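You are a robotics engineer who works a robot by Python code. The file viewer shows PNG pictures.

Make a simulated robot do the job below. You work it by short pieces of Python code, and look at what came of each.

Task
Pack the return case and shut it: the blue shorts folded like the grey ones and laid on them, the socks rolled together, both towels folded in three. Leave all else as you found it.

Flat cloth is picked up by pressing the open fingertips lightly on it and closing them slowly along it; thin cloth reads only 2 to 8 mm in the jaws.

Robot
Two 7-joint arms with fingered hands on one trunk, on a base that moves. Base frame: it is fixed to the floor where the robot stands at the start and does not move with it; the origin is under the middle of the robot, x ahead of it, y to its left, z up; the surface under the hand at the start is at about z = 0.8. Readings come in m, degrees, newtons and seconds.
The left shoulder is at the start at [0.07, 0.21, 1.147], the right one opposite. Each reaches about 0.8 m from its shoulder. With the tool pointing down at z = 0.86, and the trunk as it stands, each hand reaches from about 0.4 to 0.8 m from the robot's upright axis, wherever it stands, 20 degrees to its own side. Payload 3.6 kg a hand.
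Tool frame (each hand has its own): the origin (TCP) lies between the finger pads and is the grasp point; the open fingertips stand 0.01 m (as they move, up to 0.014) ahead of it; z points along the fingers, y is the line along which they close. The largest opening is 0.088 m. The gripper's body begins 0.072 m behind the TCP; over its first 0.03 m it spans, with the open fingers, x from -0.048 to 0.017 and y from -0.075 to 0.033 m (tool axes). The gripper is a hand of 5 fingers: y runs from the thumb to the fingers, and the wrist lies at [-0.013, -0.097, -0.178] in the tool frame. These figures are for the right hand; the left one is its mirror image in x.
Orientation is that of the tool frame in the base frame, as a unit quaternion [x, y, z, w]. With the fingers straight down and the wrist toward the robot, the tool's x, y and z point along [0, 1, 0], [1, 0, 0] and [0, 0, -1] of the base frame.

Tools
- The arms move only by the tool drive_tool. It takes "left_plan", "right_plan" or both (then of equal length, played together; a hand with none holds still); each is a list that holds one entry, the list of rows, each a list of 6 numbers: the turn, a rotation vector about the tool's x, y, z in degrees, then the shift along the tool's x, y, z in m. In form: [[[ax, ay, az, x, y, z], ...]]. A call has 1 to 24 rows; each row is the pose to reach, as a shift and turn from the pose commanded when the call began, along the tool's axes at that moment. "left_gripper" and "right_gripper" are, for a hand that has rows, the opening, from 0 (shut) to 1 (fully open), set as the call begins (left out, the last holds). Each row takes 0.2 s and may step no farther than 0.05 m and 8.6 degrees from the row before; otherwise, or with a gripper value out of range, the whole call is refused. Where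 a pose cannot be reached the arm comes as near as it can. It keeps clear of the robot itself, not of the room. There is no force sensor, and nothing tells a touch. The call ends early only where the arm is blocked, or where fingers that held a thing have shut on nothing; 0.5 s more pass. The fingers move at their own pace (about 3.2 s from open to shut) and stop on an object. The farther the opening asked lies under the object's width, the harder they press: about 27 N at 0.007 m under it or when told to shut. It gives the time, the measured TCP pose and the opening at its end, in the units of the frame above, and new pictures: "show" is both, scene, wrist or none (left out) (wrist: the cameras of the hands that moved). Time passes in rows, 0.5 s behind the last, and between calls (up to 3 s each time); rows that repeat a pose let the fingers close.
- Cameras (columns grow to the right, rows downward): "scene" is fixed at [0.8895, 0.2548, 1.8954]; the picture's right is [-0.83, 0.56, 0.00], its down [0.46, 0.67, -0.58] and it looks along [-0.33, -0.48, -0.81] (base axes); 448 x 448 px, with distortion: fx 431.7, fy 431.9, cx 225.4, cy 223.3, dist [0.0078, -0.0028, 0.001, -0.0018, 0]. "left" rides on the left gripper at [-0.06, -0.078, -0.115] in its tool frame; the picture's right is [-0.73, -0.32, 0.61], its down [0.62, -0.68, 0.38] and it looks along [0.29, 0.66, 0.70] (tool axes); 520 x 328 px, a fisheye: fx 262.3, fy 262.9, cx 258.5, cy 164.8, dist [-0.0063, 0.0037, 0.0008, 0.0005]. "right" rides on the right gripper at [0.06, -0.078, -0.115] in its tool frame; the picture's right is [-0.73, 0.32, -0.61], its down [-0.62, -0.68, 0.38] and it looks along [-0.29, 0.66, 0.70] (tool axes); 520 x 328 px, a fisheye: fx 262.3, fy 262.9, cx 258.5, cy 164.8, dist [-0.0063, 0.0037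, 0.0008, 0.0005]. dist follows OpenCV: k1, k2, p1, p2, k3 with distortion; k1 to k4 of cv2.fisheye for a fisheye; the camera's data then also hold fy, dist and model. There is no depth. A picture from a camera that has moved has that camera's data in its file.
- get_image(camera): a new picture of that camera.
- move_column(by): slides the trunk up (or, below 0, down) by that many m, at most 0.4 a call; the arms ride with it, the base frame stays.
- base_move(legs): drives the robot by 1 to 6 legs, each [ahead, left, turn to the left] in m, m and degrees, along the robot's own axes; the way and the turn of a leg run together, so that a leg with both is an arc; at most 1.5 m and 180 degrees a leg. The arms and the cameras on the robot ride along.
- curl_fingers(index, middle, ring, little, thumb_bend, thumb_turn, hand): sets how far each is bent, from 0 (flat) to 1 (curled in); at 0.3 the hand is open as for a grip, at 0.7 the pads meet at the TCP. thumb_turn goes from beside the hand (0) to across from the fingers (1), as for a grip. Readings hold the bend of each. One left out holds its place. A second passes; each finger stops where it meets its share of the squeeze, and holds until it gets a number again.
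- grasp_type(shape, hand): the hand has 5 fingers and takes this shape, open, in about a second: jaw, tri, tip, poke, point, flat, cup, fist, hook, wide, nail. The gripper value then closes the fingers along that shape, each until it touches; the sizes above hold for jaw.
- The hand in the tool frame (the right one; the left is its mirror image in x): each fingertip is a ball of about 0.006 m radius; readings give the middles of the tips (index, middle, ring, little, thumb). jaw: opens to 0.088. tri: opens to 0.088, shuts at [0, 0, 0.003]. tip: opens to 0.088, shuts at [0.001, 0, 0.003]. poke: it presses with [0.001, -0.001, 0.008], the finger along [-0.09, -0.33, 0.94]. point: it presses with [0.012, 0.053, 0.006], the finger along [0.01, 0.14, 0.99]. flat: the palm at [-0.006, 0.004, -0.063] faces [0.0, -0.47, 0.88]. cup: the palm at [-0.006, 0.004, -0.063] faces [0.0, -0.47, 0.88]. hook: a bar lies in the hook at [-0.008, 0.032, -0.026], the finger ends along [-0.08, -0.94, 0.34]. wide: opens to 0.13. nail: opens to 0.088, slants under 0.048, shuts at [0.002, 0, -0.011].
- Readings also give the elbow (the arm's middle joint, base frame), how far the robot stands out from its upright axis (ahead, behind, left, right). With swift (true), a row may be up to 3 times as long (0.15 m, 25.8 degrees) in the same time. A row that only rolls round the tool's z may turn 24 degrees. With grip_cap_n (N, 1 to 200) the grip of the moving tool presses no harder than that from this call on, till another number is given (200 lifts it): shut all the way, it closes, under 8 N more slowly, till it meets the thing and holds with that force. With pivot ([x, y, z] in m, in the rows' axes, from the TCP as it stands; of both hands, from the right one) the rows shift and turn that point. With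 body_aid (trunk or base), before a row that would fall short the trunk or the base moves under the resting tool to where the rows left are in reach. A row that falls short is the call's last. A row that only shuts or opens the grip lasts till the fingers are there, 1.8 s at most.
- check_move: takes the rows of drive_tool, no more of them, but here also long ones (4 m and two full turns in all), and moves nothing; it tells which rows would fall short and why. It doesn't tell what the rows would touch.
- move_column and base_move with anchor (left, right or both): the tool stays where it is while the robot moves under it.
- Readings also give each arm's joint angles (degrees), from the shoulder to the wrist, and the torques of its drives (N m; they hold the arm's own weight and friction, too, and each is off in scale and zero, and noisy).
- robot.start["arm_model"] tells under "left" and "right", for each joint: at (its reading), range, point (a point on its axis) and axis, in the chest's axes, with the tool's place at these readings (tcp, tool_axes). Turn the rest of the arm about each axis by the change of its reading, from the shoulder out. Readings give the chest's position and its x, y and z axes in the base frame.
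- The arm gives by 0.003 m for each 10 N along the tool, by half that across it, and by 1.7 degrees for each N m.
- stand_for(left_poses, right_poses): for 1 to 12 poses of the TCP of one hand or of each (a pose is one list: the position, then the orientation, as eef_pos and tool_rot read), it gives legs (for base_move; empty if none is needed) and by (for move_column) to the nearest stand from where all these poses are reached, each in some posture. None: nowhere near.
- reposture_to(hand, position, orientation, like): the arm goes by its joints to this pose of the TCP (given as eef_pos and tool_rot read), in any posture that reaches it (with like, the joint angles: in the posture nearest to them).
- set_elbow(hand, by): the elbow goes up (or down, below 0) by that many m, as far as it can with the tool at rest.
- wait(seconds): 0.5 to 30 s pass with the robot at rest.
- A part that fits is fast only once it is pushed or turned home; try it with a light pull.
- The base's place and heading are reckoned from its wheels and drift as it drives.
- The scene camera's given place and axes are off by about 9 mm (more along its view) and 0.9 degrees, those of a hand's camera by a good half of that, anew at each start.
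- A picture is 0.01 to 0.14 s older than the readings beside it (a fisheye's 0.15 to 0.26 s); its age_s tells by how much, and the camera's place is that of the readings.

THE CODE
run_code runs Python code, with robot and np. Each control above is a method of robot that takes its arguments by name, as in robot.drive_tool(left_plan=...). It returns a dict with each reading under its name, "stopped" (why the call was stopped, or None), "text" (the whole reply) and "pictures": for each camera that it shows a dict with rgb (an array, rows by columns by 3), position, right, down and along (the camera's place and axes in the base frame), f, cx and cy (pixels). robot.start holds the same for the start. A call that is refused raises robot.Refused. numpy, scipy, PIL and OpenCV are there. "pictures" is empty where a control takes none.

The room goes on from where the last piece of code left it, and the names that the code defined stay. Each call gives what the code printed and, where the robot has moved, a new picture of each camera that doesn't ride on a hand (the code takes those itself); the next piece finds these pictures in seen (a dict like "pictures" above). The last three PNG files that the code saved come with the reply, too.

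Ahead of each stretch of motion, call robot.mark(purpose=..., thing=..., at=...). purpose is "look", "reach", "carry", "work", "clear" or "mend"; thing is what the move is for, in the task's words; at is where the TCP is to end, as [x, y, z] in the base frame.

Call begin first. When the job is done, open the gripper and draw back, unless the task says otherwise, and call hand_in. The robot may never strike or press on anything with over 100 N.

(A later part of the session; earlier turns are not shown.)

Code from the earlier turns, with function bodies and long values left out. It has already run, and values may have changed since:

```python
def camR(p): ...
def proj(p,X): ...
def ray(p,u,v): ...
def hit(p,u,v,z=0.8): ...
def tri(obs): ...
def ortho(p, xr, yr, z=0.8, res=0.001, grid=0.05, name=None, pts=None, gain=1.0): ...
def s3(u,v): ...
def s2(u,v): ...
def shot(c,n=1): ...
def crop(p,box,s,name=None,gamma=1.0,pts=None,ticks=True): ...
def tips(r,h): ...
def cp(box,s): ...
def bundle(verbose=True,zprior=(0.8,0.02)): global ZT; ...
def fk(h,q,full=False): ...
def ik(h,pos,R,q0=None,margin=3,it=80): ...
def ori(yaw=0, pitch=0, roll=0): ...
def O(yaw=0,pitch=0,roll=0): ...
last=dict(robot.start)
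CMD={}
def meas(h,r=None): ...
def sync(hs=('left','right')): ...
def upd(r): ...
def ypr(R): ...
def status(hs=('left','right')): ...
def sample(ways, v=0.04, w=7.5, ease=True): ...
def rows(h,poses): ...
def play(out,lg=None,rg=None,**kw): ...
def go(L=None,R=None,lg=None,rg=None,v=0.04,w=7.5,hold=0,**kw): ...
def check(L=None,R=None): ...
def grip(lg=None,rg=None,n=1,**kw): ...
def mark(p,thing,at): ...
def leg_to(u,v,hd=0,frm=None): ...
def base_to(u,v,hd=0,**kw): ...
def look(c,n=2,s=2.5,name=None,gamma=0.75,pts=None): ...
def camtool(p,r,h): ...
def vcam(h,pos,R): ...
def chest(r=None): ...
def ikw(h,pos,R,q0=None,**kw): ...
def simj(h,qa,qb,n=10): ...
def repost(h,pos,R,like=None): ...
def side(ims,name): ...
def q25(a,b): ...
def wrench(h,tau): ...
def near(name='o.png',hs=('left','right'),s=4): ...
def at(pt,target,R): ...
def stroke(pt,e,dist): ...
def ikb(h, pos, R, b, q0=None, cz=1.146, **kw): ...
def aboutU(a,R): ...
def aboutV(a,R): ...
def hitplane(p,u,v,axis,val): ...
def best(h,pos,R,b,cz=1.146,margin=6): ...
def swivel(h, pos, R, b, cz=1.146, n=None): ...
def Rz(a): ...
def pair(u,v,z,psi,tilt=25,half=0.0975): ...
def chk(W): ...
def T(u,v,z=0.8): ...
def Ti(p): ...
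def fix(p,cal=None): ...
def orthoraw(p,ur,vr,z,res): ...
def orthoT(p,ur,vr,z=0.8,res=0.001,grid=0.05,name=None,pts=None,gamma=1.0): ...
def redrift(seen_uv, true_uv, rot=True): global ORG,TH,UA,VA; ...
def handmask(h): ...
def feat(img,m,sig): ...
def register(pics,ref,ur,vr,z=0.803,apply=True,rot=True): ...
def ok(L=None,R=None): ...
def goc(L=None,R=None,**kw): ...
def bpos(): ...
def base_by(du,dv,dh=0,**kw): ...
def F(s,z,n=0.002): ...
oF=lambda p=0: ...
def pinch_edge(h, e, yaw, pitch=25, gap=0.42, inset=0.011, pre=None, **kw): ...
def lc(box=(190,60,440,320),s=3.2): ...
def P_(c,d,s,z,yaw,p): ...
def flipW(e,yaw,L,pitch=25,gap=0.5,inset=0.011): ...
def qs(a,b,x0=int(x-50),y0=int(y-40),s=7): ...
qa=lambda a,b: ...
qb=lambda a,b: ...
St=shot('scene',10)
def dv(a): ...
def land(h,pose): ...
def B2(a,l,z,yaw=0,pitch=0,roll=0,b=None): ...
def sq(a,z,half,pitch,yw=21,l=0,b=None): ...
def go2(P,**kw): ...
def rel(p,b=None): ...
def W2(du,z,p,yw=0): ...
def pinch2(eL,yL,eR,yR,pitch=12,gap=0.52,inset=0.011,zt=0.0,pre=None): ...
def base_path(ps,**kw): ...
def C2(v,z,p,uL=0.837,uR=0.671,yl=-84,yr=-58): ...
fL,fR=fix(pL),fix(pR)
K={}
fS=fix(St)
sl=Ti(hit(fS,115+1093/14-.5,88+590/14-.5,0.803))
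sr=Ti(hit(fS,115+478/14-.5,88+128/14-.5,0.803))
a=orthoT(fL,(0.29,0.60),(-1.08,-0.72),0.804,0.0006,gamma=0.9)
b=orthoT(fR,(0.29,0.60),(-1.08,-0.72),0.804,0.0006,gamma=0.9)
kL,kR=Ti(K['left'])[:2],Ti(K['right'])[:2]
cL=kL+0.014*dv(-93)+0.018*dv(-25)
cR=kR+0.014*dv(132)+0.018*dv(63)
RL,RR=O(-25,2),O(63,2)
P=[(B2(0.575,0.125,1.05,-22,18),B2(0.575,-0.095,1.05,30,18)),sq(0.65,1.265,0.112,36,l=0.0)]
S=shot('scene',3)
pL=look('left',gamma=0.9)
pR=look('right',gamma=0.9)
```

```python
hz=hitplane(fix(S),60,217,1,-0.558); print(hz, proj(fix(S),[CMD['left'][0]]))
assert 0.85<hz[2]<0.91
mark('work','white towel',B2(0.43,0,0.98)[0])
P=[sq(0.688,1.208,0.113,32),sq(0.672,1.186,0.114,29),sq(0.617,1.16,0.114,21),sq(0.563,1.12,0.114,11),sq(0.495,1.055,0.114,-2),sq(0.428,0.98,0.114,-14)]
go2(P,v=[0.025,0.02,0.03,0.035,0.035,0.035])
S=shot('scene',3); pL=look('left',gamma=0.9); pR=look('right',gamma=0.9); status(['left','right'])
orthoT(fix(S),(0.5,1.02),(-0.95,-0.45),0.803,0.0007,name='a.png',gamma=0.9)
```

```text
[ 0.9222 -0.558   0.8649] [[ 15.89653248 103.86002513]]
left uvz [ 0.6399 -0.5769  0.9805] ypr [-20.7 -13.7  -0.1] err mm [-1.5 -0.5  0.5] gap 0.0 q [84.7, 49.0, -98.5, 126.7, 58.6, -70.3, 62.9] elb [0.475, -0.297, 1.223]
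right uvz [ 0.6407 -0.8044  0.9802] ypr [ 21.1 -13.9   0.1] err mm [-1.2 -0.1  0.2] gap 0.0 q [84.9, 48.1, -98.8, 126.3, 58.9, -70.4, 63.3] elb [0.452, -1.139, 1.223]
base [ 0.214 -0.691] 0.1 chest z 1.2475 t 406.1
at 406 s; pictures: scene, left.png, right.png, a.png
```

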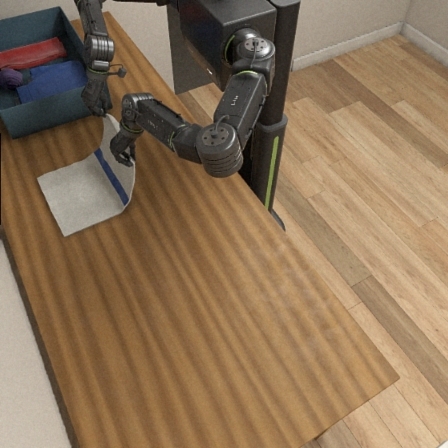

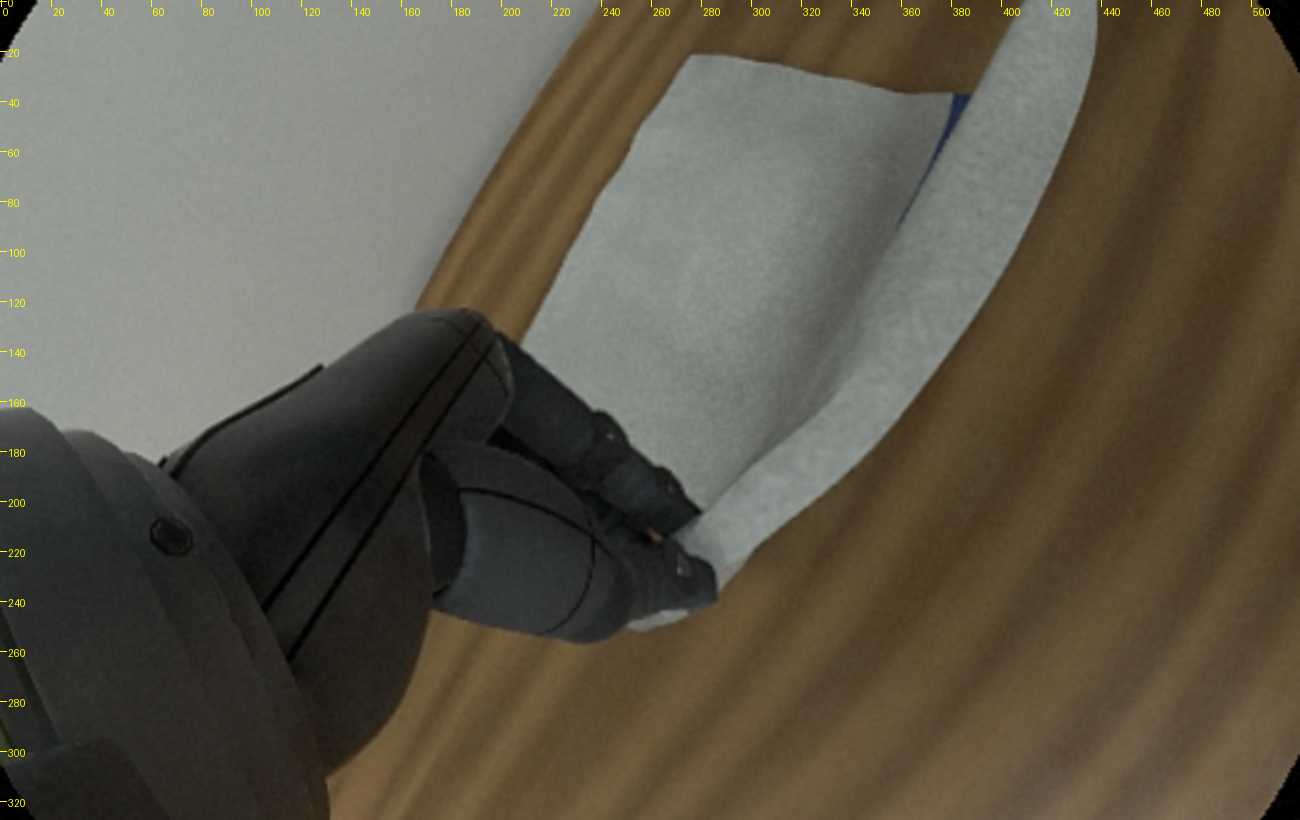

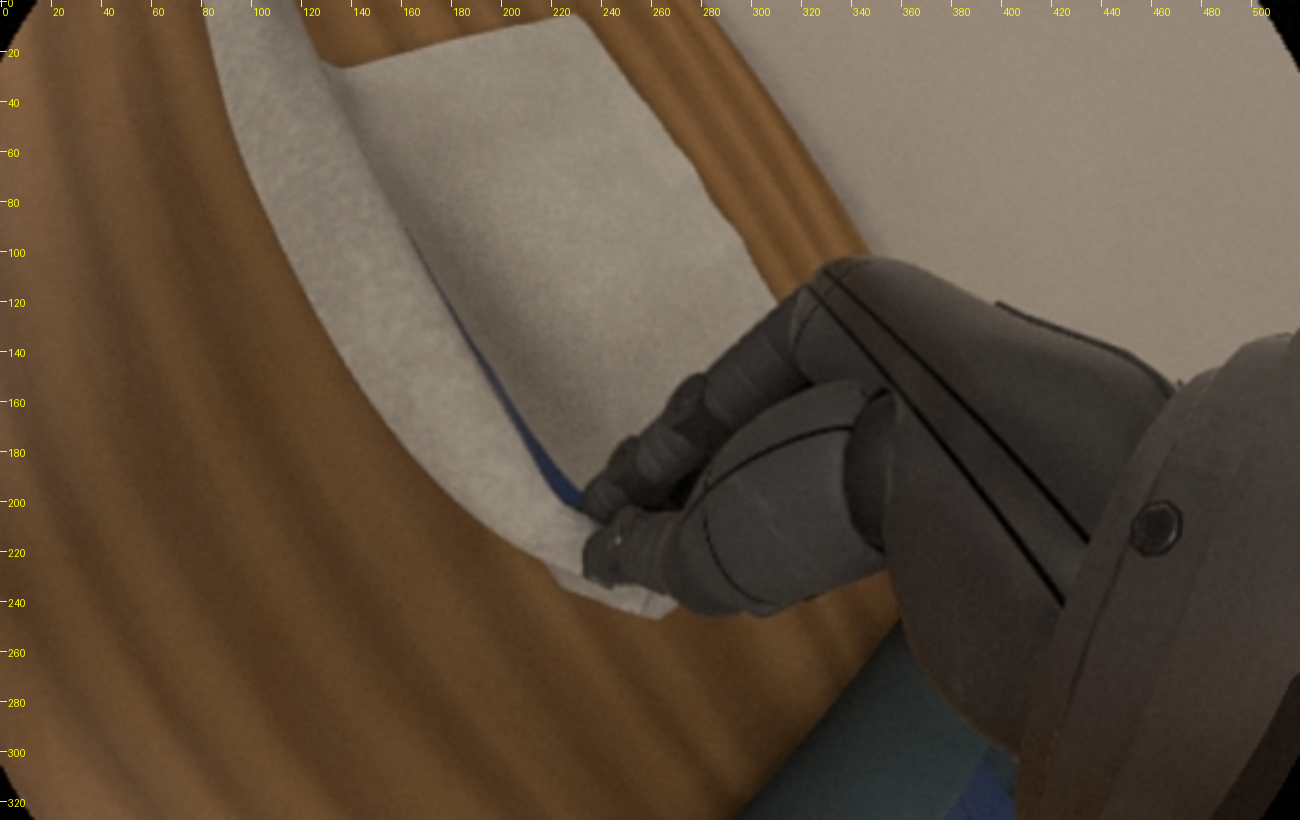

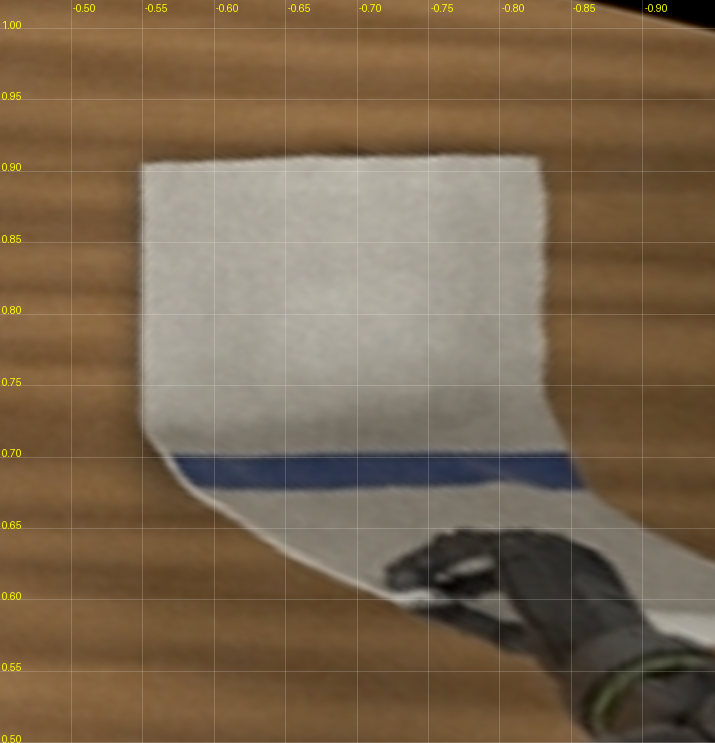

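```python
fL,fR=fix(pL),fix(pR)
hr=Ti(hit(fL,*q25(691,55),0.803)); hl=Ti(hit(fR,*q25(577,15),0.803)); print(hl.round(3),hr.round(3))
hemu=(hl[0]+hr[0])/2; vc=(hl[1]+hr[1])/2; ang=np.degrees(np.arctan2(hr[0]-hl[0],hl[1]-hr[1])); print(hemu,vc,ang)
bw=(bpos()[0],bpos()[1],0.5); aend=hemu-0.177-bw[0]; l0=np.clip(vc-bw[1]-aend*np.sin(np.radians(0.5)),-0.012,0.012); print(aend,l0)
mark('work','white towel',B2(aend,l0,0.826,b=bw)[0])
P=[sq(0.415,0.94,0.114,-20,l=l0*0.3,b=bw),sq(0.43,0.898,0.115,-26,l=l0*0.6,b=bw),sq(aend-0.037,0.86,0.115,-32,l=l0,b=bw),sq(aend,0.827,0.115,-36,l=l0,b=bw)]
go2(P,v=0.028)
S=shot('scene',3); pL=look('left',gamma=0.9); pR=look('right',gamma=0.9); status(['left','right'])
orthoT(fix(S),(0.55,1.0),(-0.92,-0.48),0.806,0.0006,name='a.png',gamma=0.9)
```

```text
[ 0.901 -0.536  0.803] [ 0.911 -0.81   0.803]
0.9064146353178995 -0.6733877504512142 2.108784459244989
0.5157247083622656 0.012
left uvz [ 0.7272 -0.5613  0.8268] ypr [-20.5 -36.1  -0.3] err mm [-1.1 -1.5 -0.2] gap 0.0 q [71.2, 25.6, -101.1, 71.0, 78.9, -65.5, 28.9] elb [0.522, -0.404, 1.15]
right uvz [ 0.7292 -0.7886  0.8269] ypr [ 21.4 -36.1   0.2] err mm [-1.1  1.2 -0.1] gap 0.0 q [70.5, 20.6, -100.0, 68.2, 77.8, -67.0, 30.5] elb [0.51, -1.012, 1.145]
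base [ 0.214 -0.691] 0.1 chest z 1.2486 t 408.2
at 408 s; pictures: scene, left.png, right.png, a.png
```

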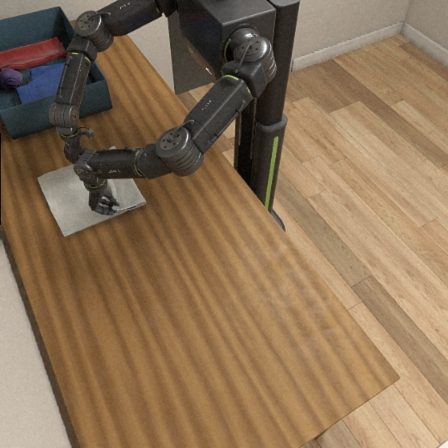

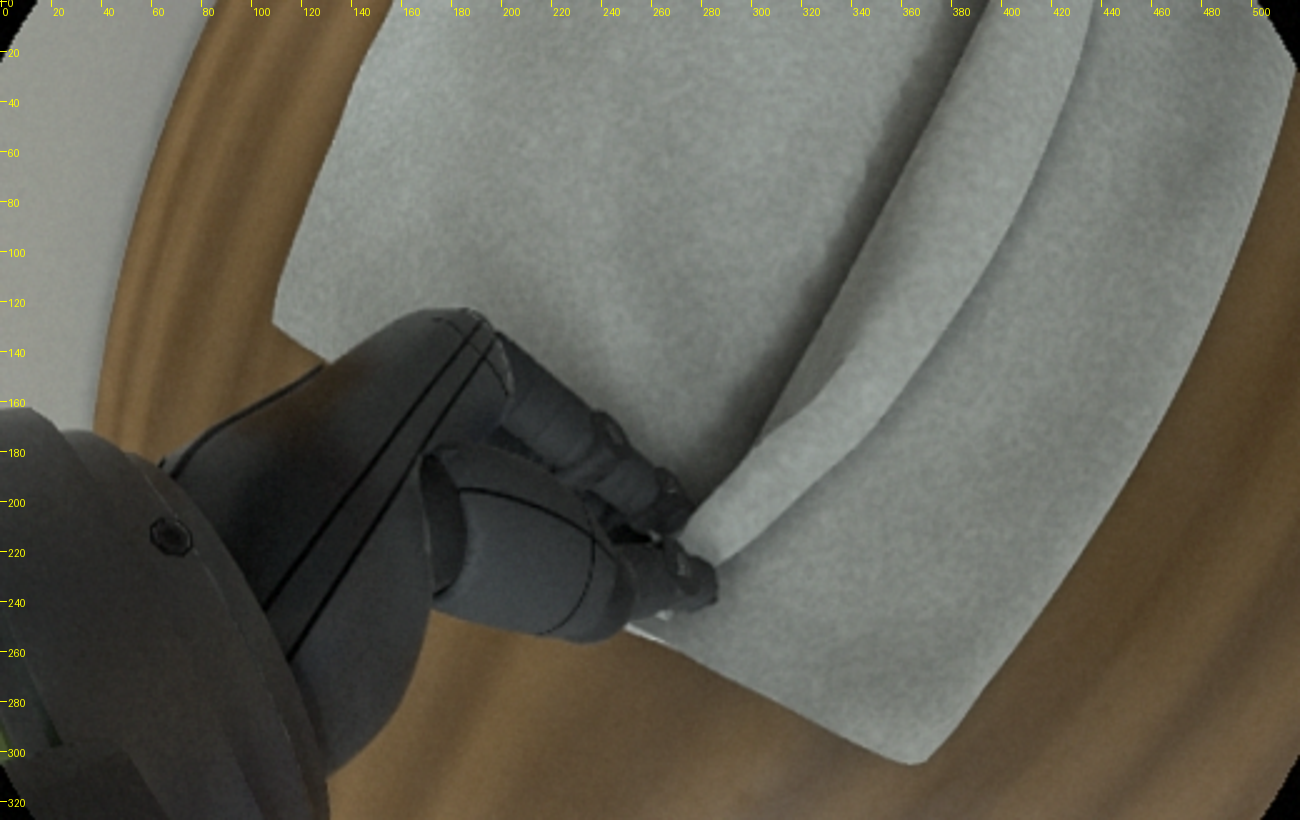

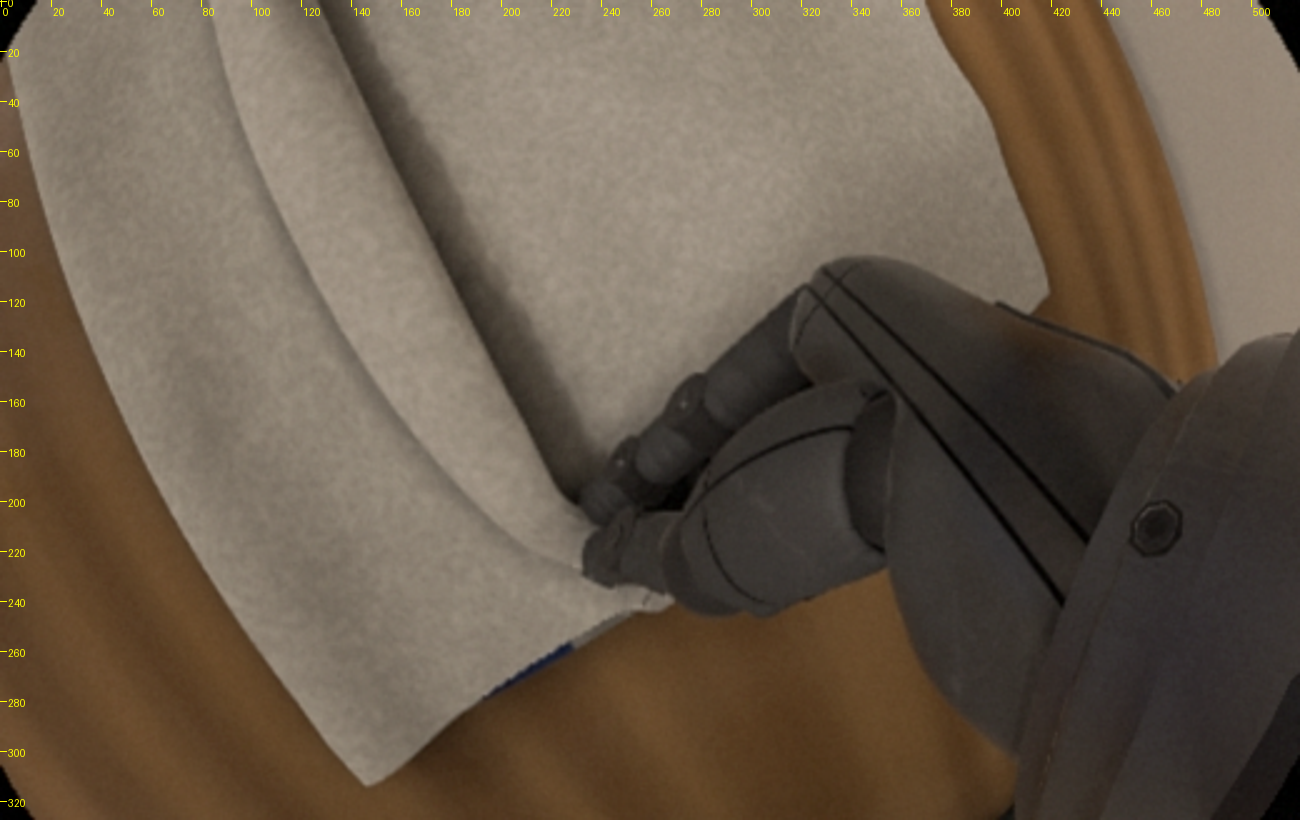

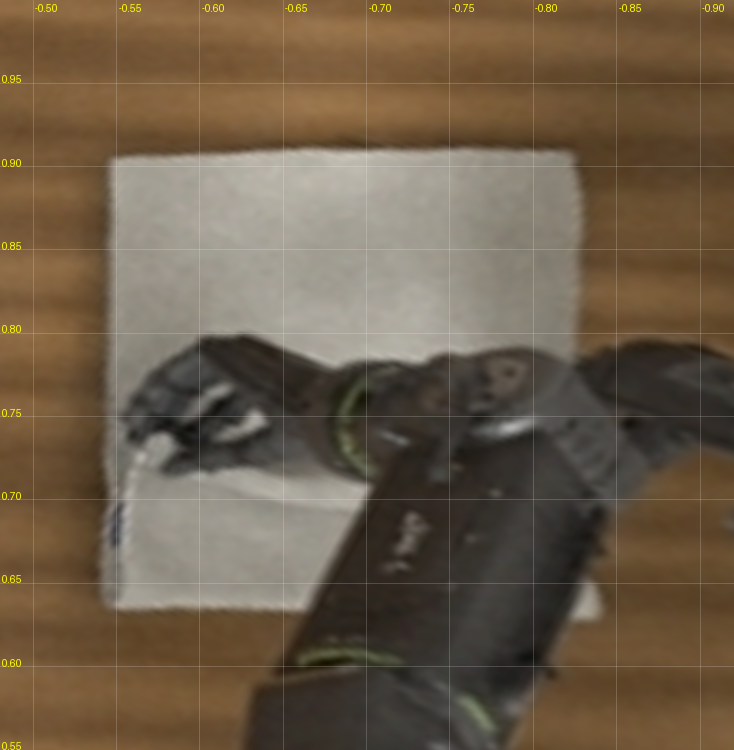

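```python
mark('clear','white towel',B2(aend+0.09,l0,0.885,b=bw)[0])
grip(0.32,0.32,n=4); status(['left','right'])
go2([sq(aend+0.022,0.832,0.117,-35,l=l0,b=bw),sq(aend+0.05,0.848,0.118,-26,yw=15,l=l0,b=bw),sq(aend+0.09,0.885,0.118,-8,yw=8,l=l0,b=bw)],v=[0.02,0.025,0.035])
S=shot('scene',3); pL=look('left',gamma=0.9); pR=look('right',gamma=0.9); status(['left','right'])
fL,fR=fix(pL),fix(pR)
a=orthoT(fL,(0.60,0.95),(-0.86,-0.50),0.805,0.0006,gamma=0.9); b=orthoT(fR,(0.60,0.95),(-0.86,-0.50),0.805,0.0006,gamma=0.9); side([a,b],'a.png')
```

```text
left uvz [ 0.7276 -0.5606  0.8273] ypr [-20.5 -35.9  -0.1] err mm [-0.7 -0.8  0.3] gap 0.0291 q [71.3, 25.6, -101.2, 71.2, 78.6, -65.5, 29.0] elb [0.522, -0.404, 1.151]
right uvz [ 0.7296 -0.7897  0.8273] ypr [ 21.4 -35.9  -0. ] err mm [-0.7  0.2  0.3] gap 0.0301 q [70.5, 20.7, -100.0, 68.4, 77.6, -66.9, 30.6] elb [0.51, -1.013, 1.145]
base [ 0.214 -0.691] 0.1 chest z 1.2486 t 409.8
left uvz [ 0.8179 -0.5566  0.8859] ypr [-7.5 -8.  -0.1] err mm [-0.4 -0.5  0.9] gap 0.0291 q [76.1, 32.8, -100.2, 81.1, 55.4, -51.5, 55.7] elb [0.515, -0.369, 1.177]
right uvz [ 0.8196 -0.7914  0.8861] ypr [ 8.2 -8.2  0. ] err mm [-0.7  0.6  1.1] gap 0.0301 q [76.2, 27.6, -100.4, 78.9, 55.0, -53.1, 58.2] elb [0.5061, -1.048, 1.175]
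base [ 0.214 -0.691] 0.1 chest z 1.2481 t 411.6
at 412 s; pictures: scene, left.png, right.png, a.png
```

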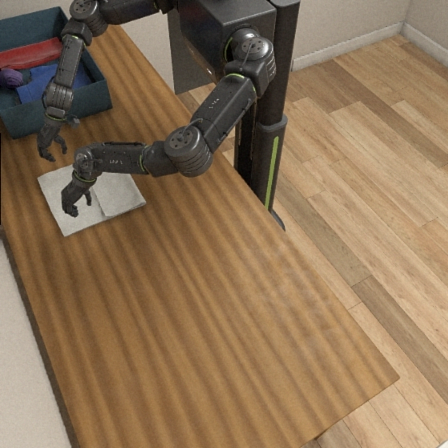

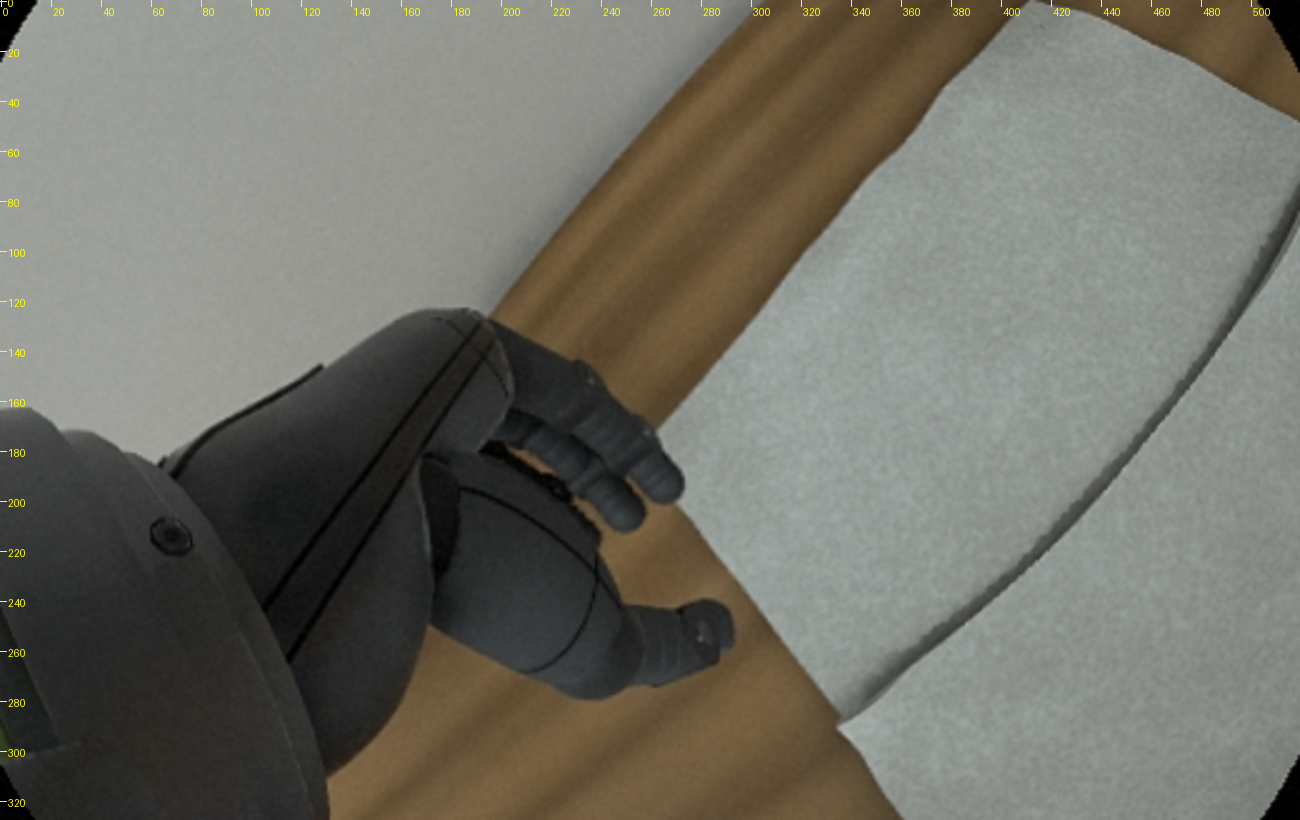

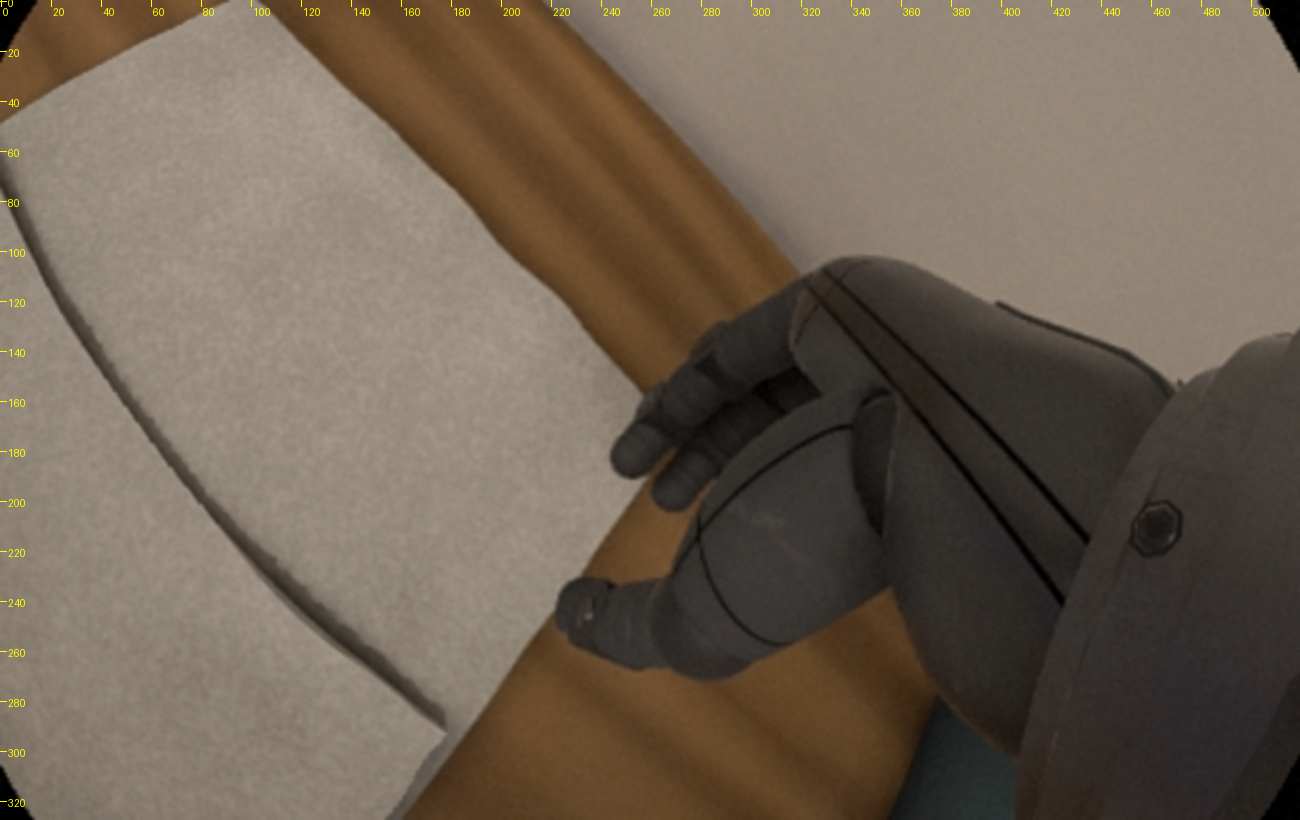

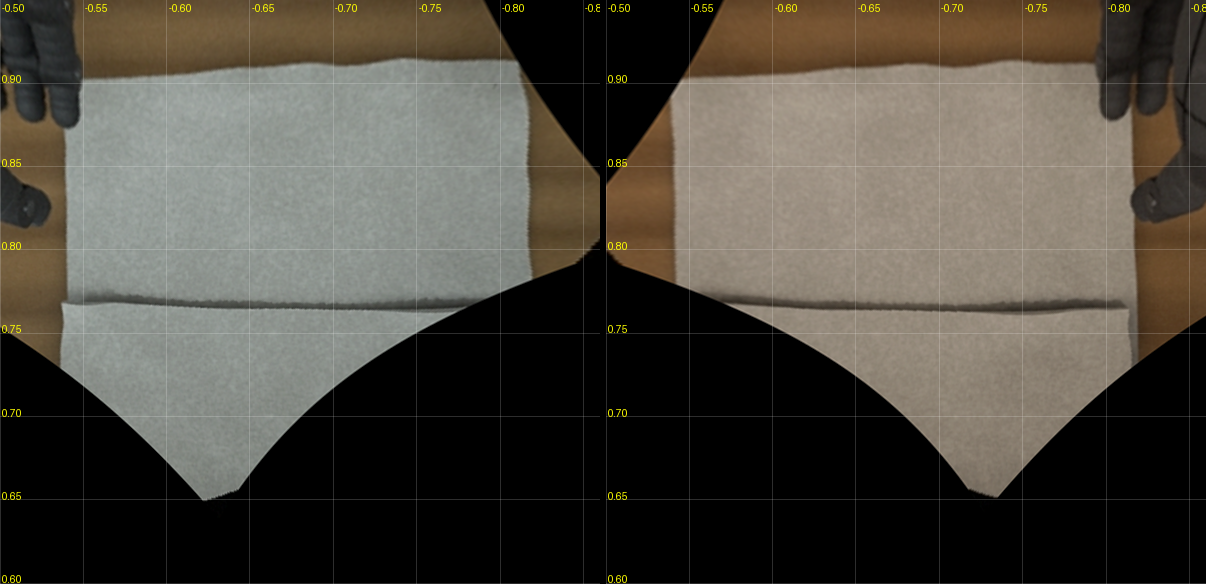

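```python
cL=np.array([0.888,-0.562]); cR=np.array([0.897,-0.788]); R0_=O(0,0)
mark('reach','white towel',T(*cL,0.81))
goc(L=[(T(*cL,0.845),R0_),(T(*cL,0.8107),R0_)],R=[(T(*cR,0.845),R0_),(T(*cR,0.8107),R0_)],lg=0.45,rg=0.45,v=[0.03,0.018])
grip(0,0,n=9); status(['left','right'])
mark('work','white towel',T(0.68,-0.675,0.834))
def W2(du,z,p,yw=0): return ((T(cL[0]+du,cL[1],z),O(-yw,p)),(T(cR[0]+du*1.075,cR[1]-0.003*(du<-0.1),z),O(yw,p)))
go2([W2(-0.008,0.838,3),W2(-0.04,0.878,10),W2(-0.095,0.898,18,4),W2(-0.155,0.88,24,8)],v=0.028)
S=shot('scene',3); pL=look('left',gamma=0.9); pR=look('right',gamma=0.9); status(['left','right'])
crop(S,(30,130,170,250),7,'a.png',gamma=1.0)
```

```text
left uvz [ 0.8877 -0.5635  0.8129] ypr [-0.  -0.1  0.1] err mm [-0.3 -1.5  2.2] gap 0.0 q [66.9, 16.9, -99.6, 49.7, 47.1, -37.8, 59.7] elb [0.525, -0.449, 1.126]
right uvz [ 0.8965 -0.7879  0.8116] ypr [-0.2 -0.2  0.1] err mm [-0.5  0.1  0.9] gap 0.0 q [66.1, 9.9, -98.0, 41.5, 48.3, -38.1, 57.7] elb [0.512, -0.956, 1.12]
base [ 0.214 -0.691] 0.1 chest z 1.2482 t 417.0
left uvz [ 0.7324 -0.563   0.8806] ypr [-8.2 24.   0.1] err mm [-0.6 -1.   0.6] gap 0.0 q [59.2, 47.1, -101.8, 113.2, -13.0, -60.3, 99.2] elb [0.447, -0.303, 1.125]
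right uvz [ 0.7291 -0.7901  0.8806] ypr [ 7.8 23.9  0.1] err mm [-1.3  0.9  0.6] gap 0.0 q [61.9, 41.2, -105.4, 112.7, -11.3, -66.1, 101.5] elb [0.445, -1.11, 1.124]
base [ 0.214 -0.691] 0.1 chest z 1.2481 t 419.4
at 419 s; pictures: scene, left.png, right.png, a.png
```

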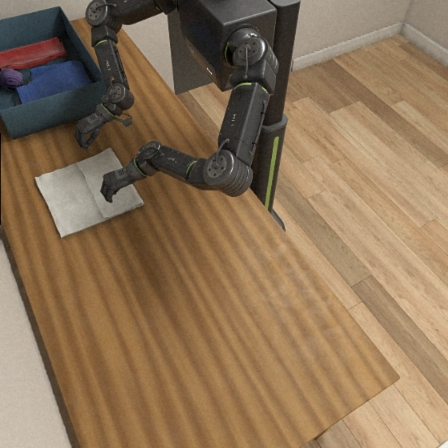

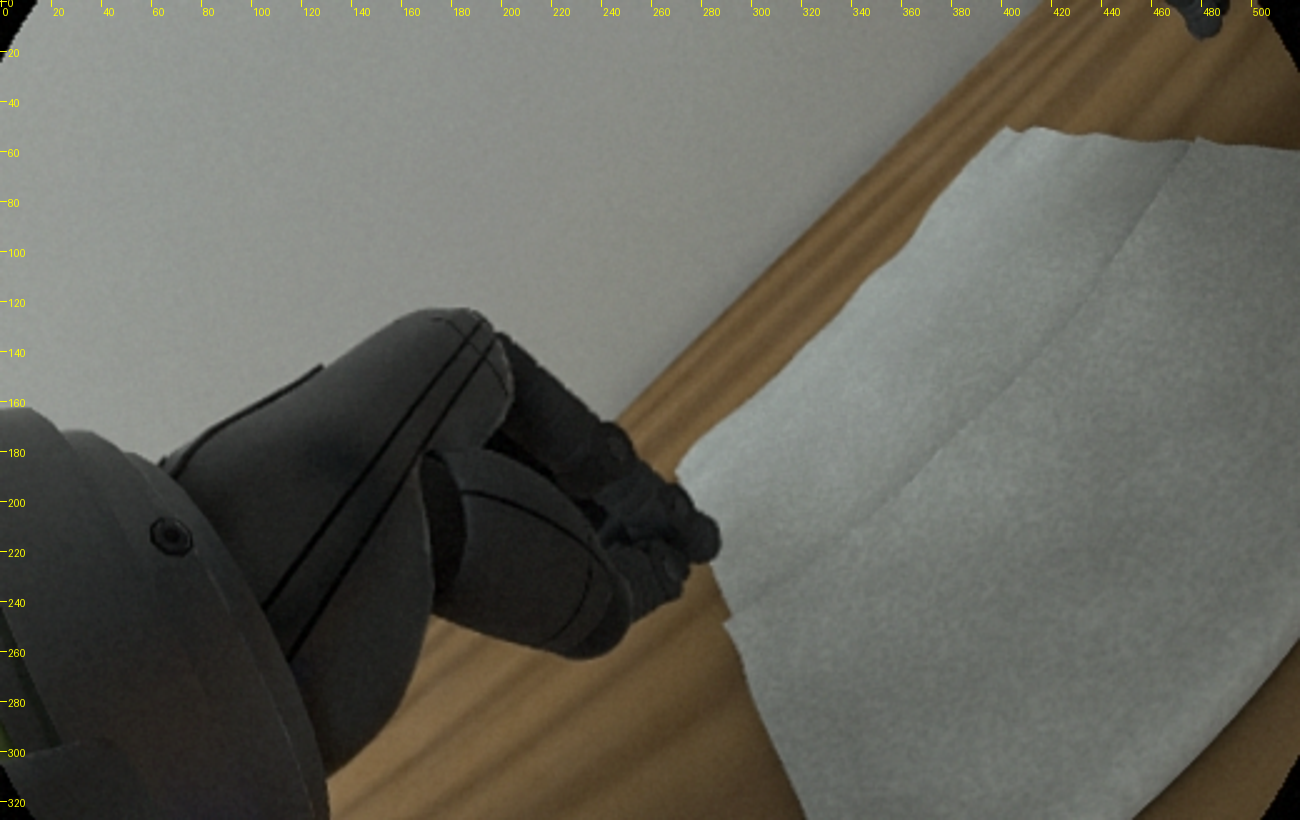

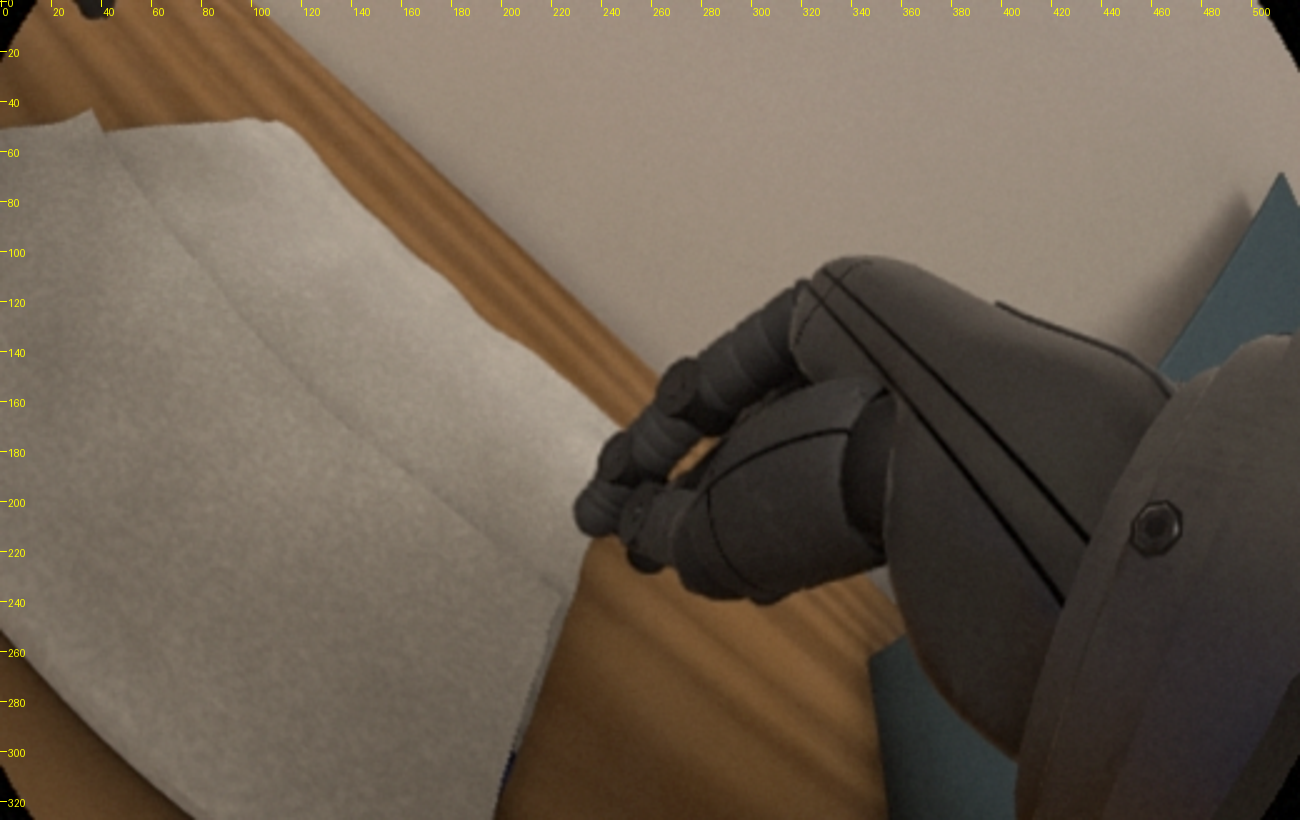

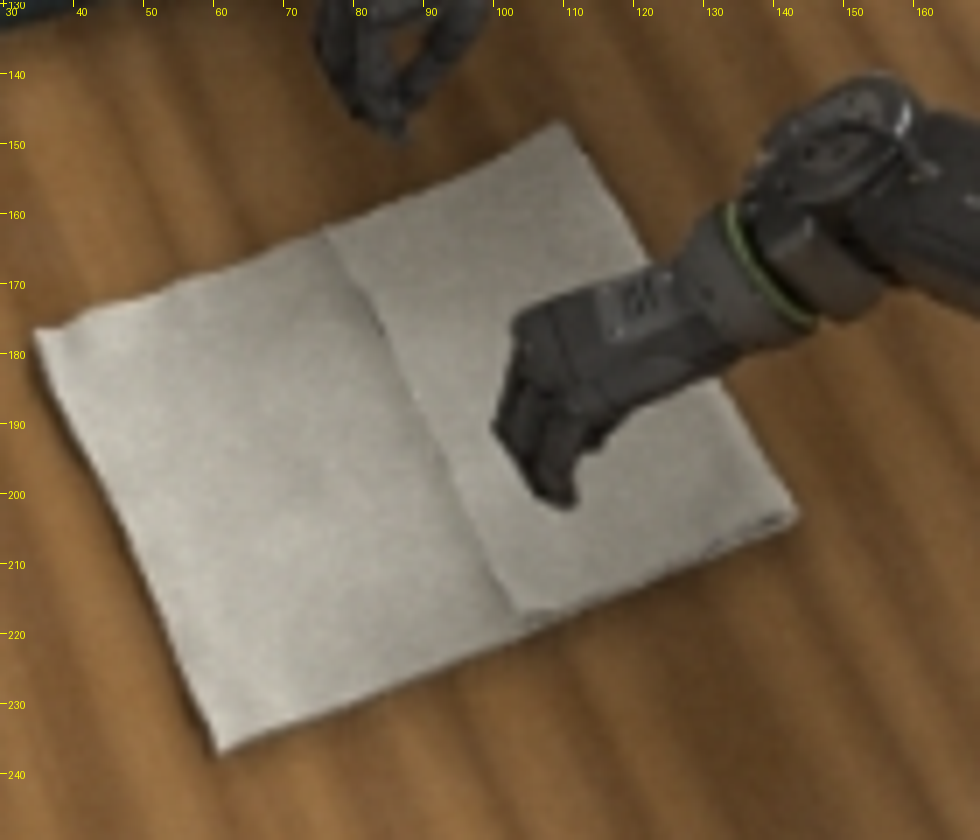

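```python
mark('mend','white towel',T(0.895,-0.562,0.81))
r=base_by(0.03,0); print(bpos())
cL=np.array([0.893,-0.562]); cR=np.array([0.903,-0.788]); R0_=O(0,-2)
goc(L=[(T(*cL,0.85),R0_)],R=[(T(*cR,0.85),R0_)],lg=0.55,rg=0.55,v=0.025,hold=2)
pL=shot('left',2); pR=shot('right',2); fL,fR=fix(pL),fix(pR); status(['left','right']); print(last['left_fingertips'],last['right_fingertips'])
tl=[Ti(p) for p in land('left',CMD['left'])]; tr=[Ti(p) for p in land('right',CMD['right'])]
a=orthoT(fL,(0.80,0.98),(-0.66,-0.49),0.802,0.0003,gamma=0.9,pts=tl); b=orthoT(fR,(0.80,0.98),(-0.86,-0.69),0.802,0.0003,gamma=0.9,pts=tr); side([a,b],'a.png')
crop(pL,(0,0,520,328),2.5,'left.png',gamma=0.9)
```

```text
(np.float64(0.24633549840755406), np.float64(-0.6921313160765552), np.float64(0.23542484665638908))
left uvz [ 0.894  -0.562   0.8498] ypr [-0.  -2.   0.2] err mm [ 1.   0.  -0.2] gap 0.048 q [72.3, 24.0, -101.9, 65.6, 47.6, -45.4, 65.0] elb [0.556, -0.413, 1.154]
right uvz [ 0.904 -0.788  0.85 ] ypr [-0.  -1.8  0.1] err mm [1. 0. 0.] gap 0.049 q [72.3, 18.0, -102.0, 60.0, 48.4, -45.7, 65.6] elb [0.546, -1.0, 1.151]
base [ 0.246 -0.692] 0.2 chest z 1.2484 t 423.0
[[-0.0046, 0.0309, 0.0042], [0.0086, 0.0297, 0.0036], [0.0233, 0.0297, 0.0002], [0.0359, 0.0317, -0.0093], [-0.0003, -0.0319, 0.002]] [[0.0055, 0.0308, 0.0029], [-0.0087, 0.0306, 0.0027], [-0.0229, 0.0303, 0.0017], [-0.0361, 0.032, -0.0099], [0.0001, -0.0305, 0.0024]]
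at 423 s; pictures: scene, a.png, left.png
```

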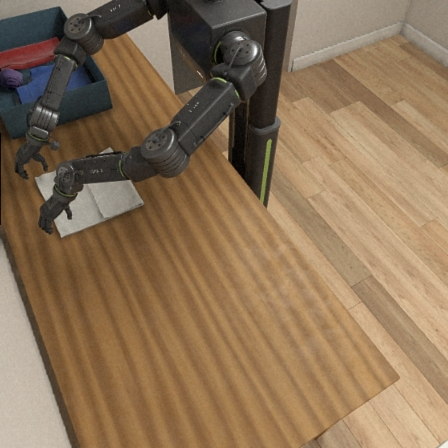

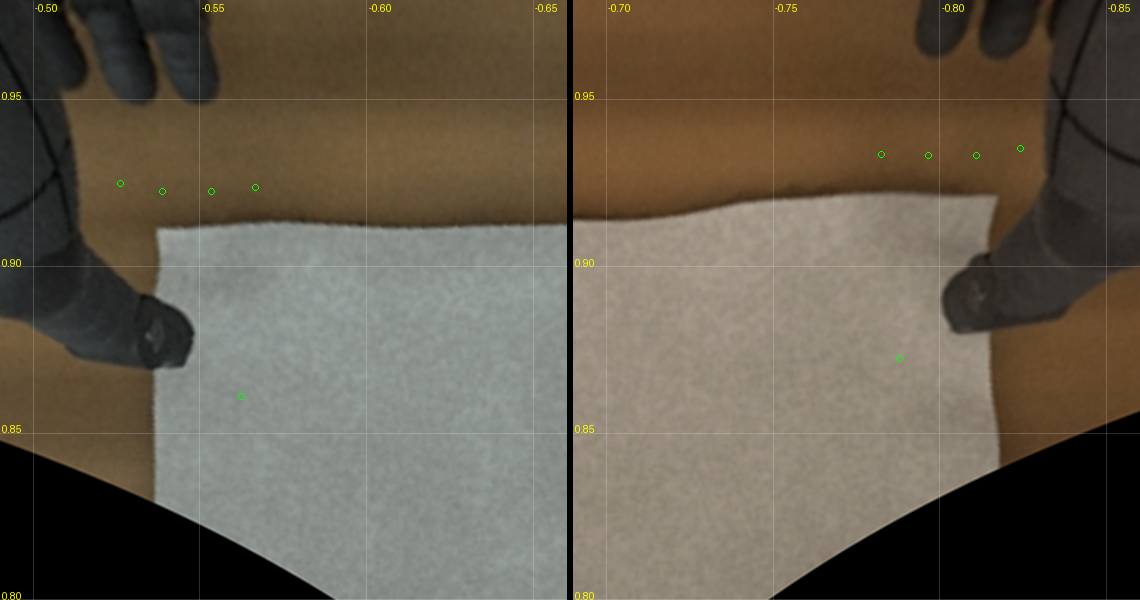

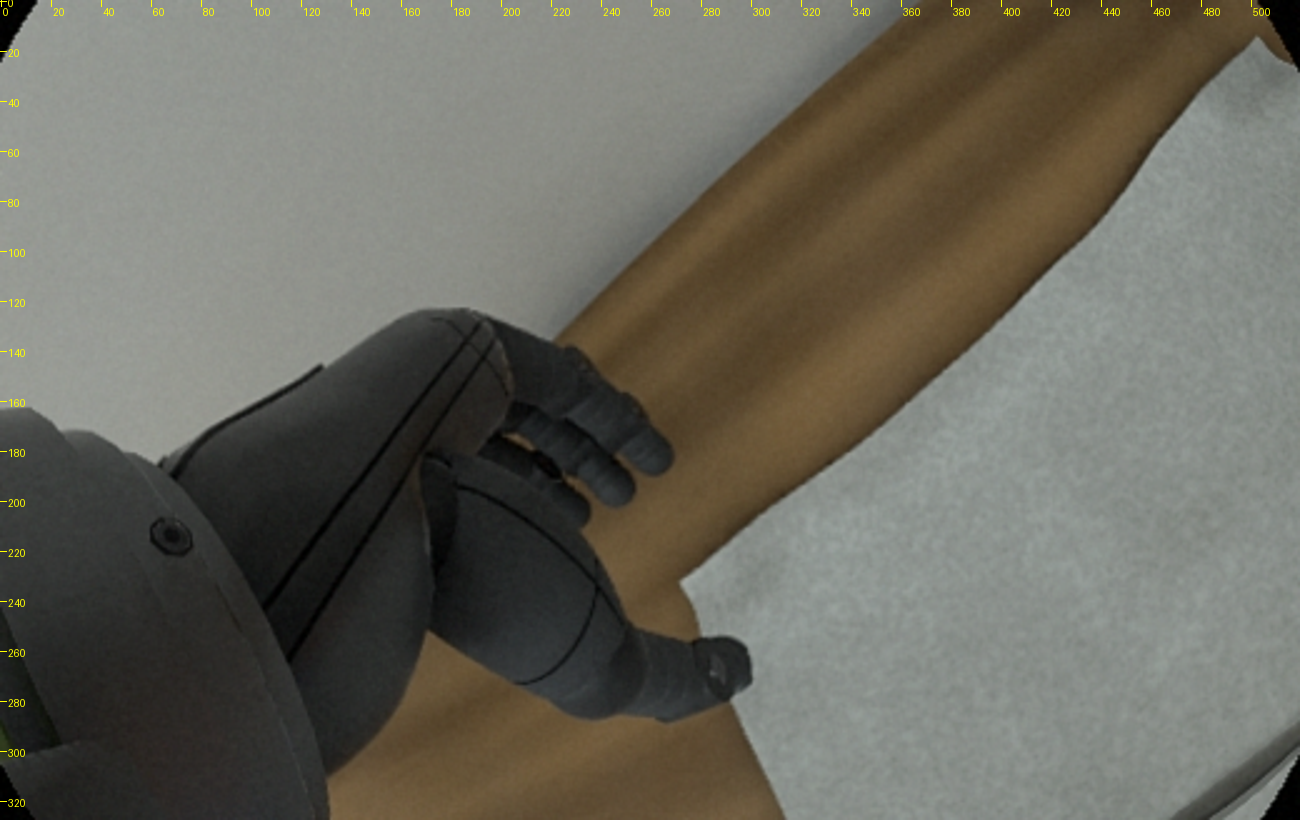

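```python
cL=np.array([0.8885,-0.561]); cR=np.array([0.898,-0.790]); R0_=O(0,0)
goc(L=[(T(*cL,0.83),R0_),(T(*cL,0.809),R0_)],R=[(T(*cR,0.83),R0_),(T(*cR,0.809),R0_)],v=0.018)
print([np.round(meas(h)[0][2],4) for h in ('left','right')])
grip(0,0,n=10); status(['left','right'])
mark('work','white towel',T(0.68,-0.675,0.834))
go2([W2(-0.006,0.834,3),W2(-0.03,0.868,8)],v=0.02)
pL=look('left',gamma=0.9); pR=look('right',gamma=0.9)
```

```text
[np.float64(0.811), np.float64(0.8114)]
left uvz [ 0.8889 -0.5614  0.8112] ypr [-0.2 -0.1 -0.2] err mm [ 0.4 -0.4  2.2] gap 0.0 q [68.6, 22.1, -104.1, 61.5, 41.7, -40.0, 70.2] elb [0.551, -0.422, 1.133]
right uvz [ 0.8984 -0.7895  0.8107] ypr [ 0.2 -0.2 -0.2] err mm [0.4 0.5 1.7] gap 0.0 q [68.6, 15.7, -104.6, 55.3, 43.6, -40.9, 69.9] elb [0.541, -0.988, 1.13]
base [ 0.246 -0.692] 0.2 chest z 1.2475 t 428.2
at 430 s; pictures: scene, left.png, right.png
```

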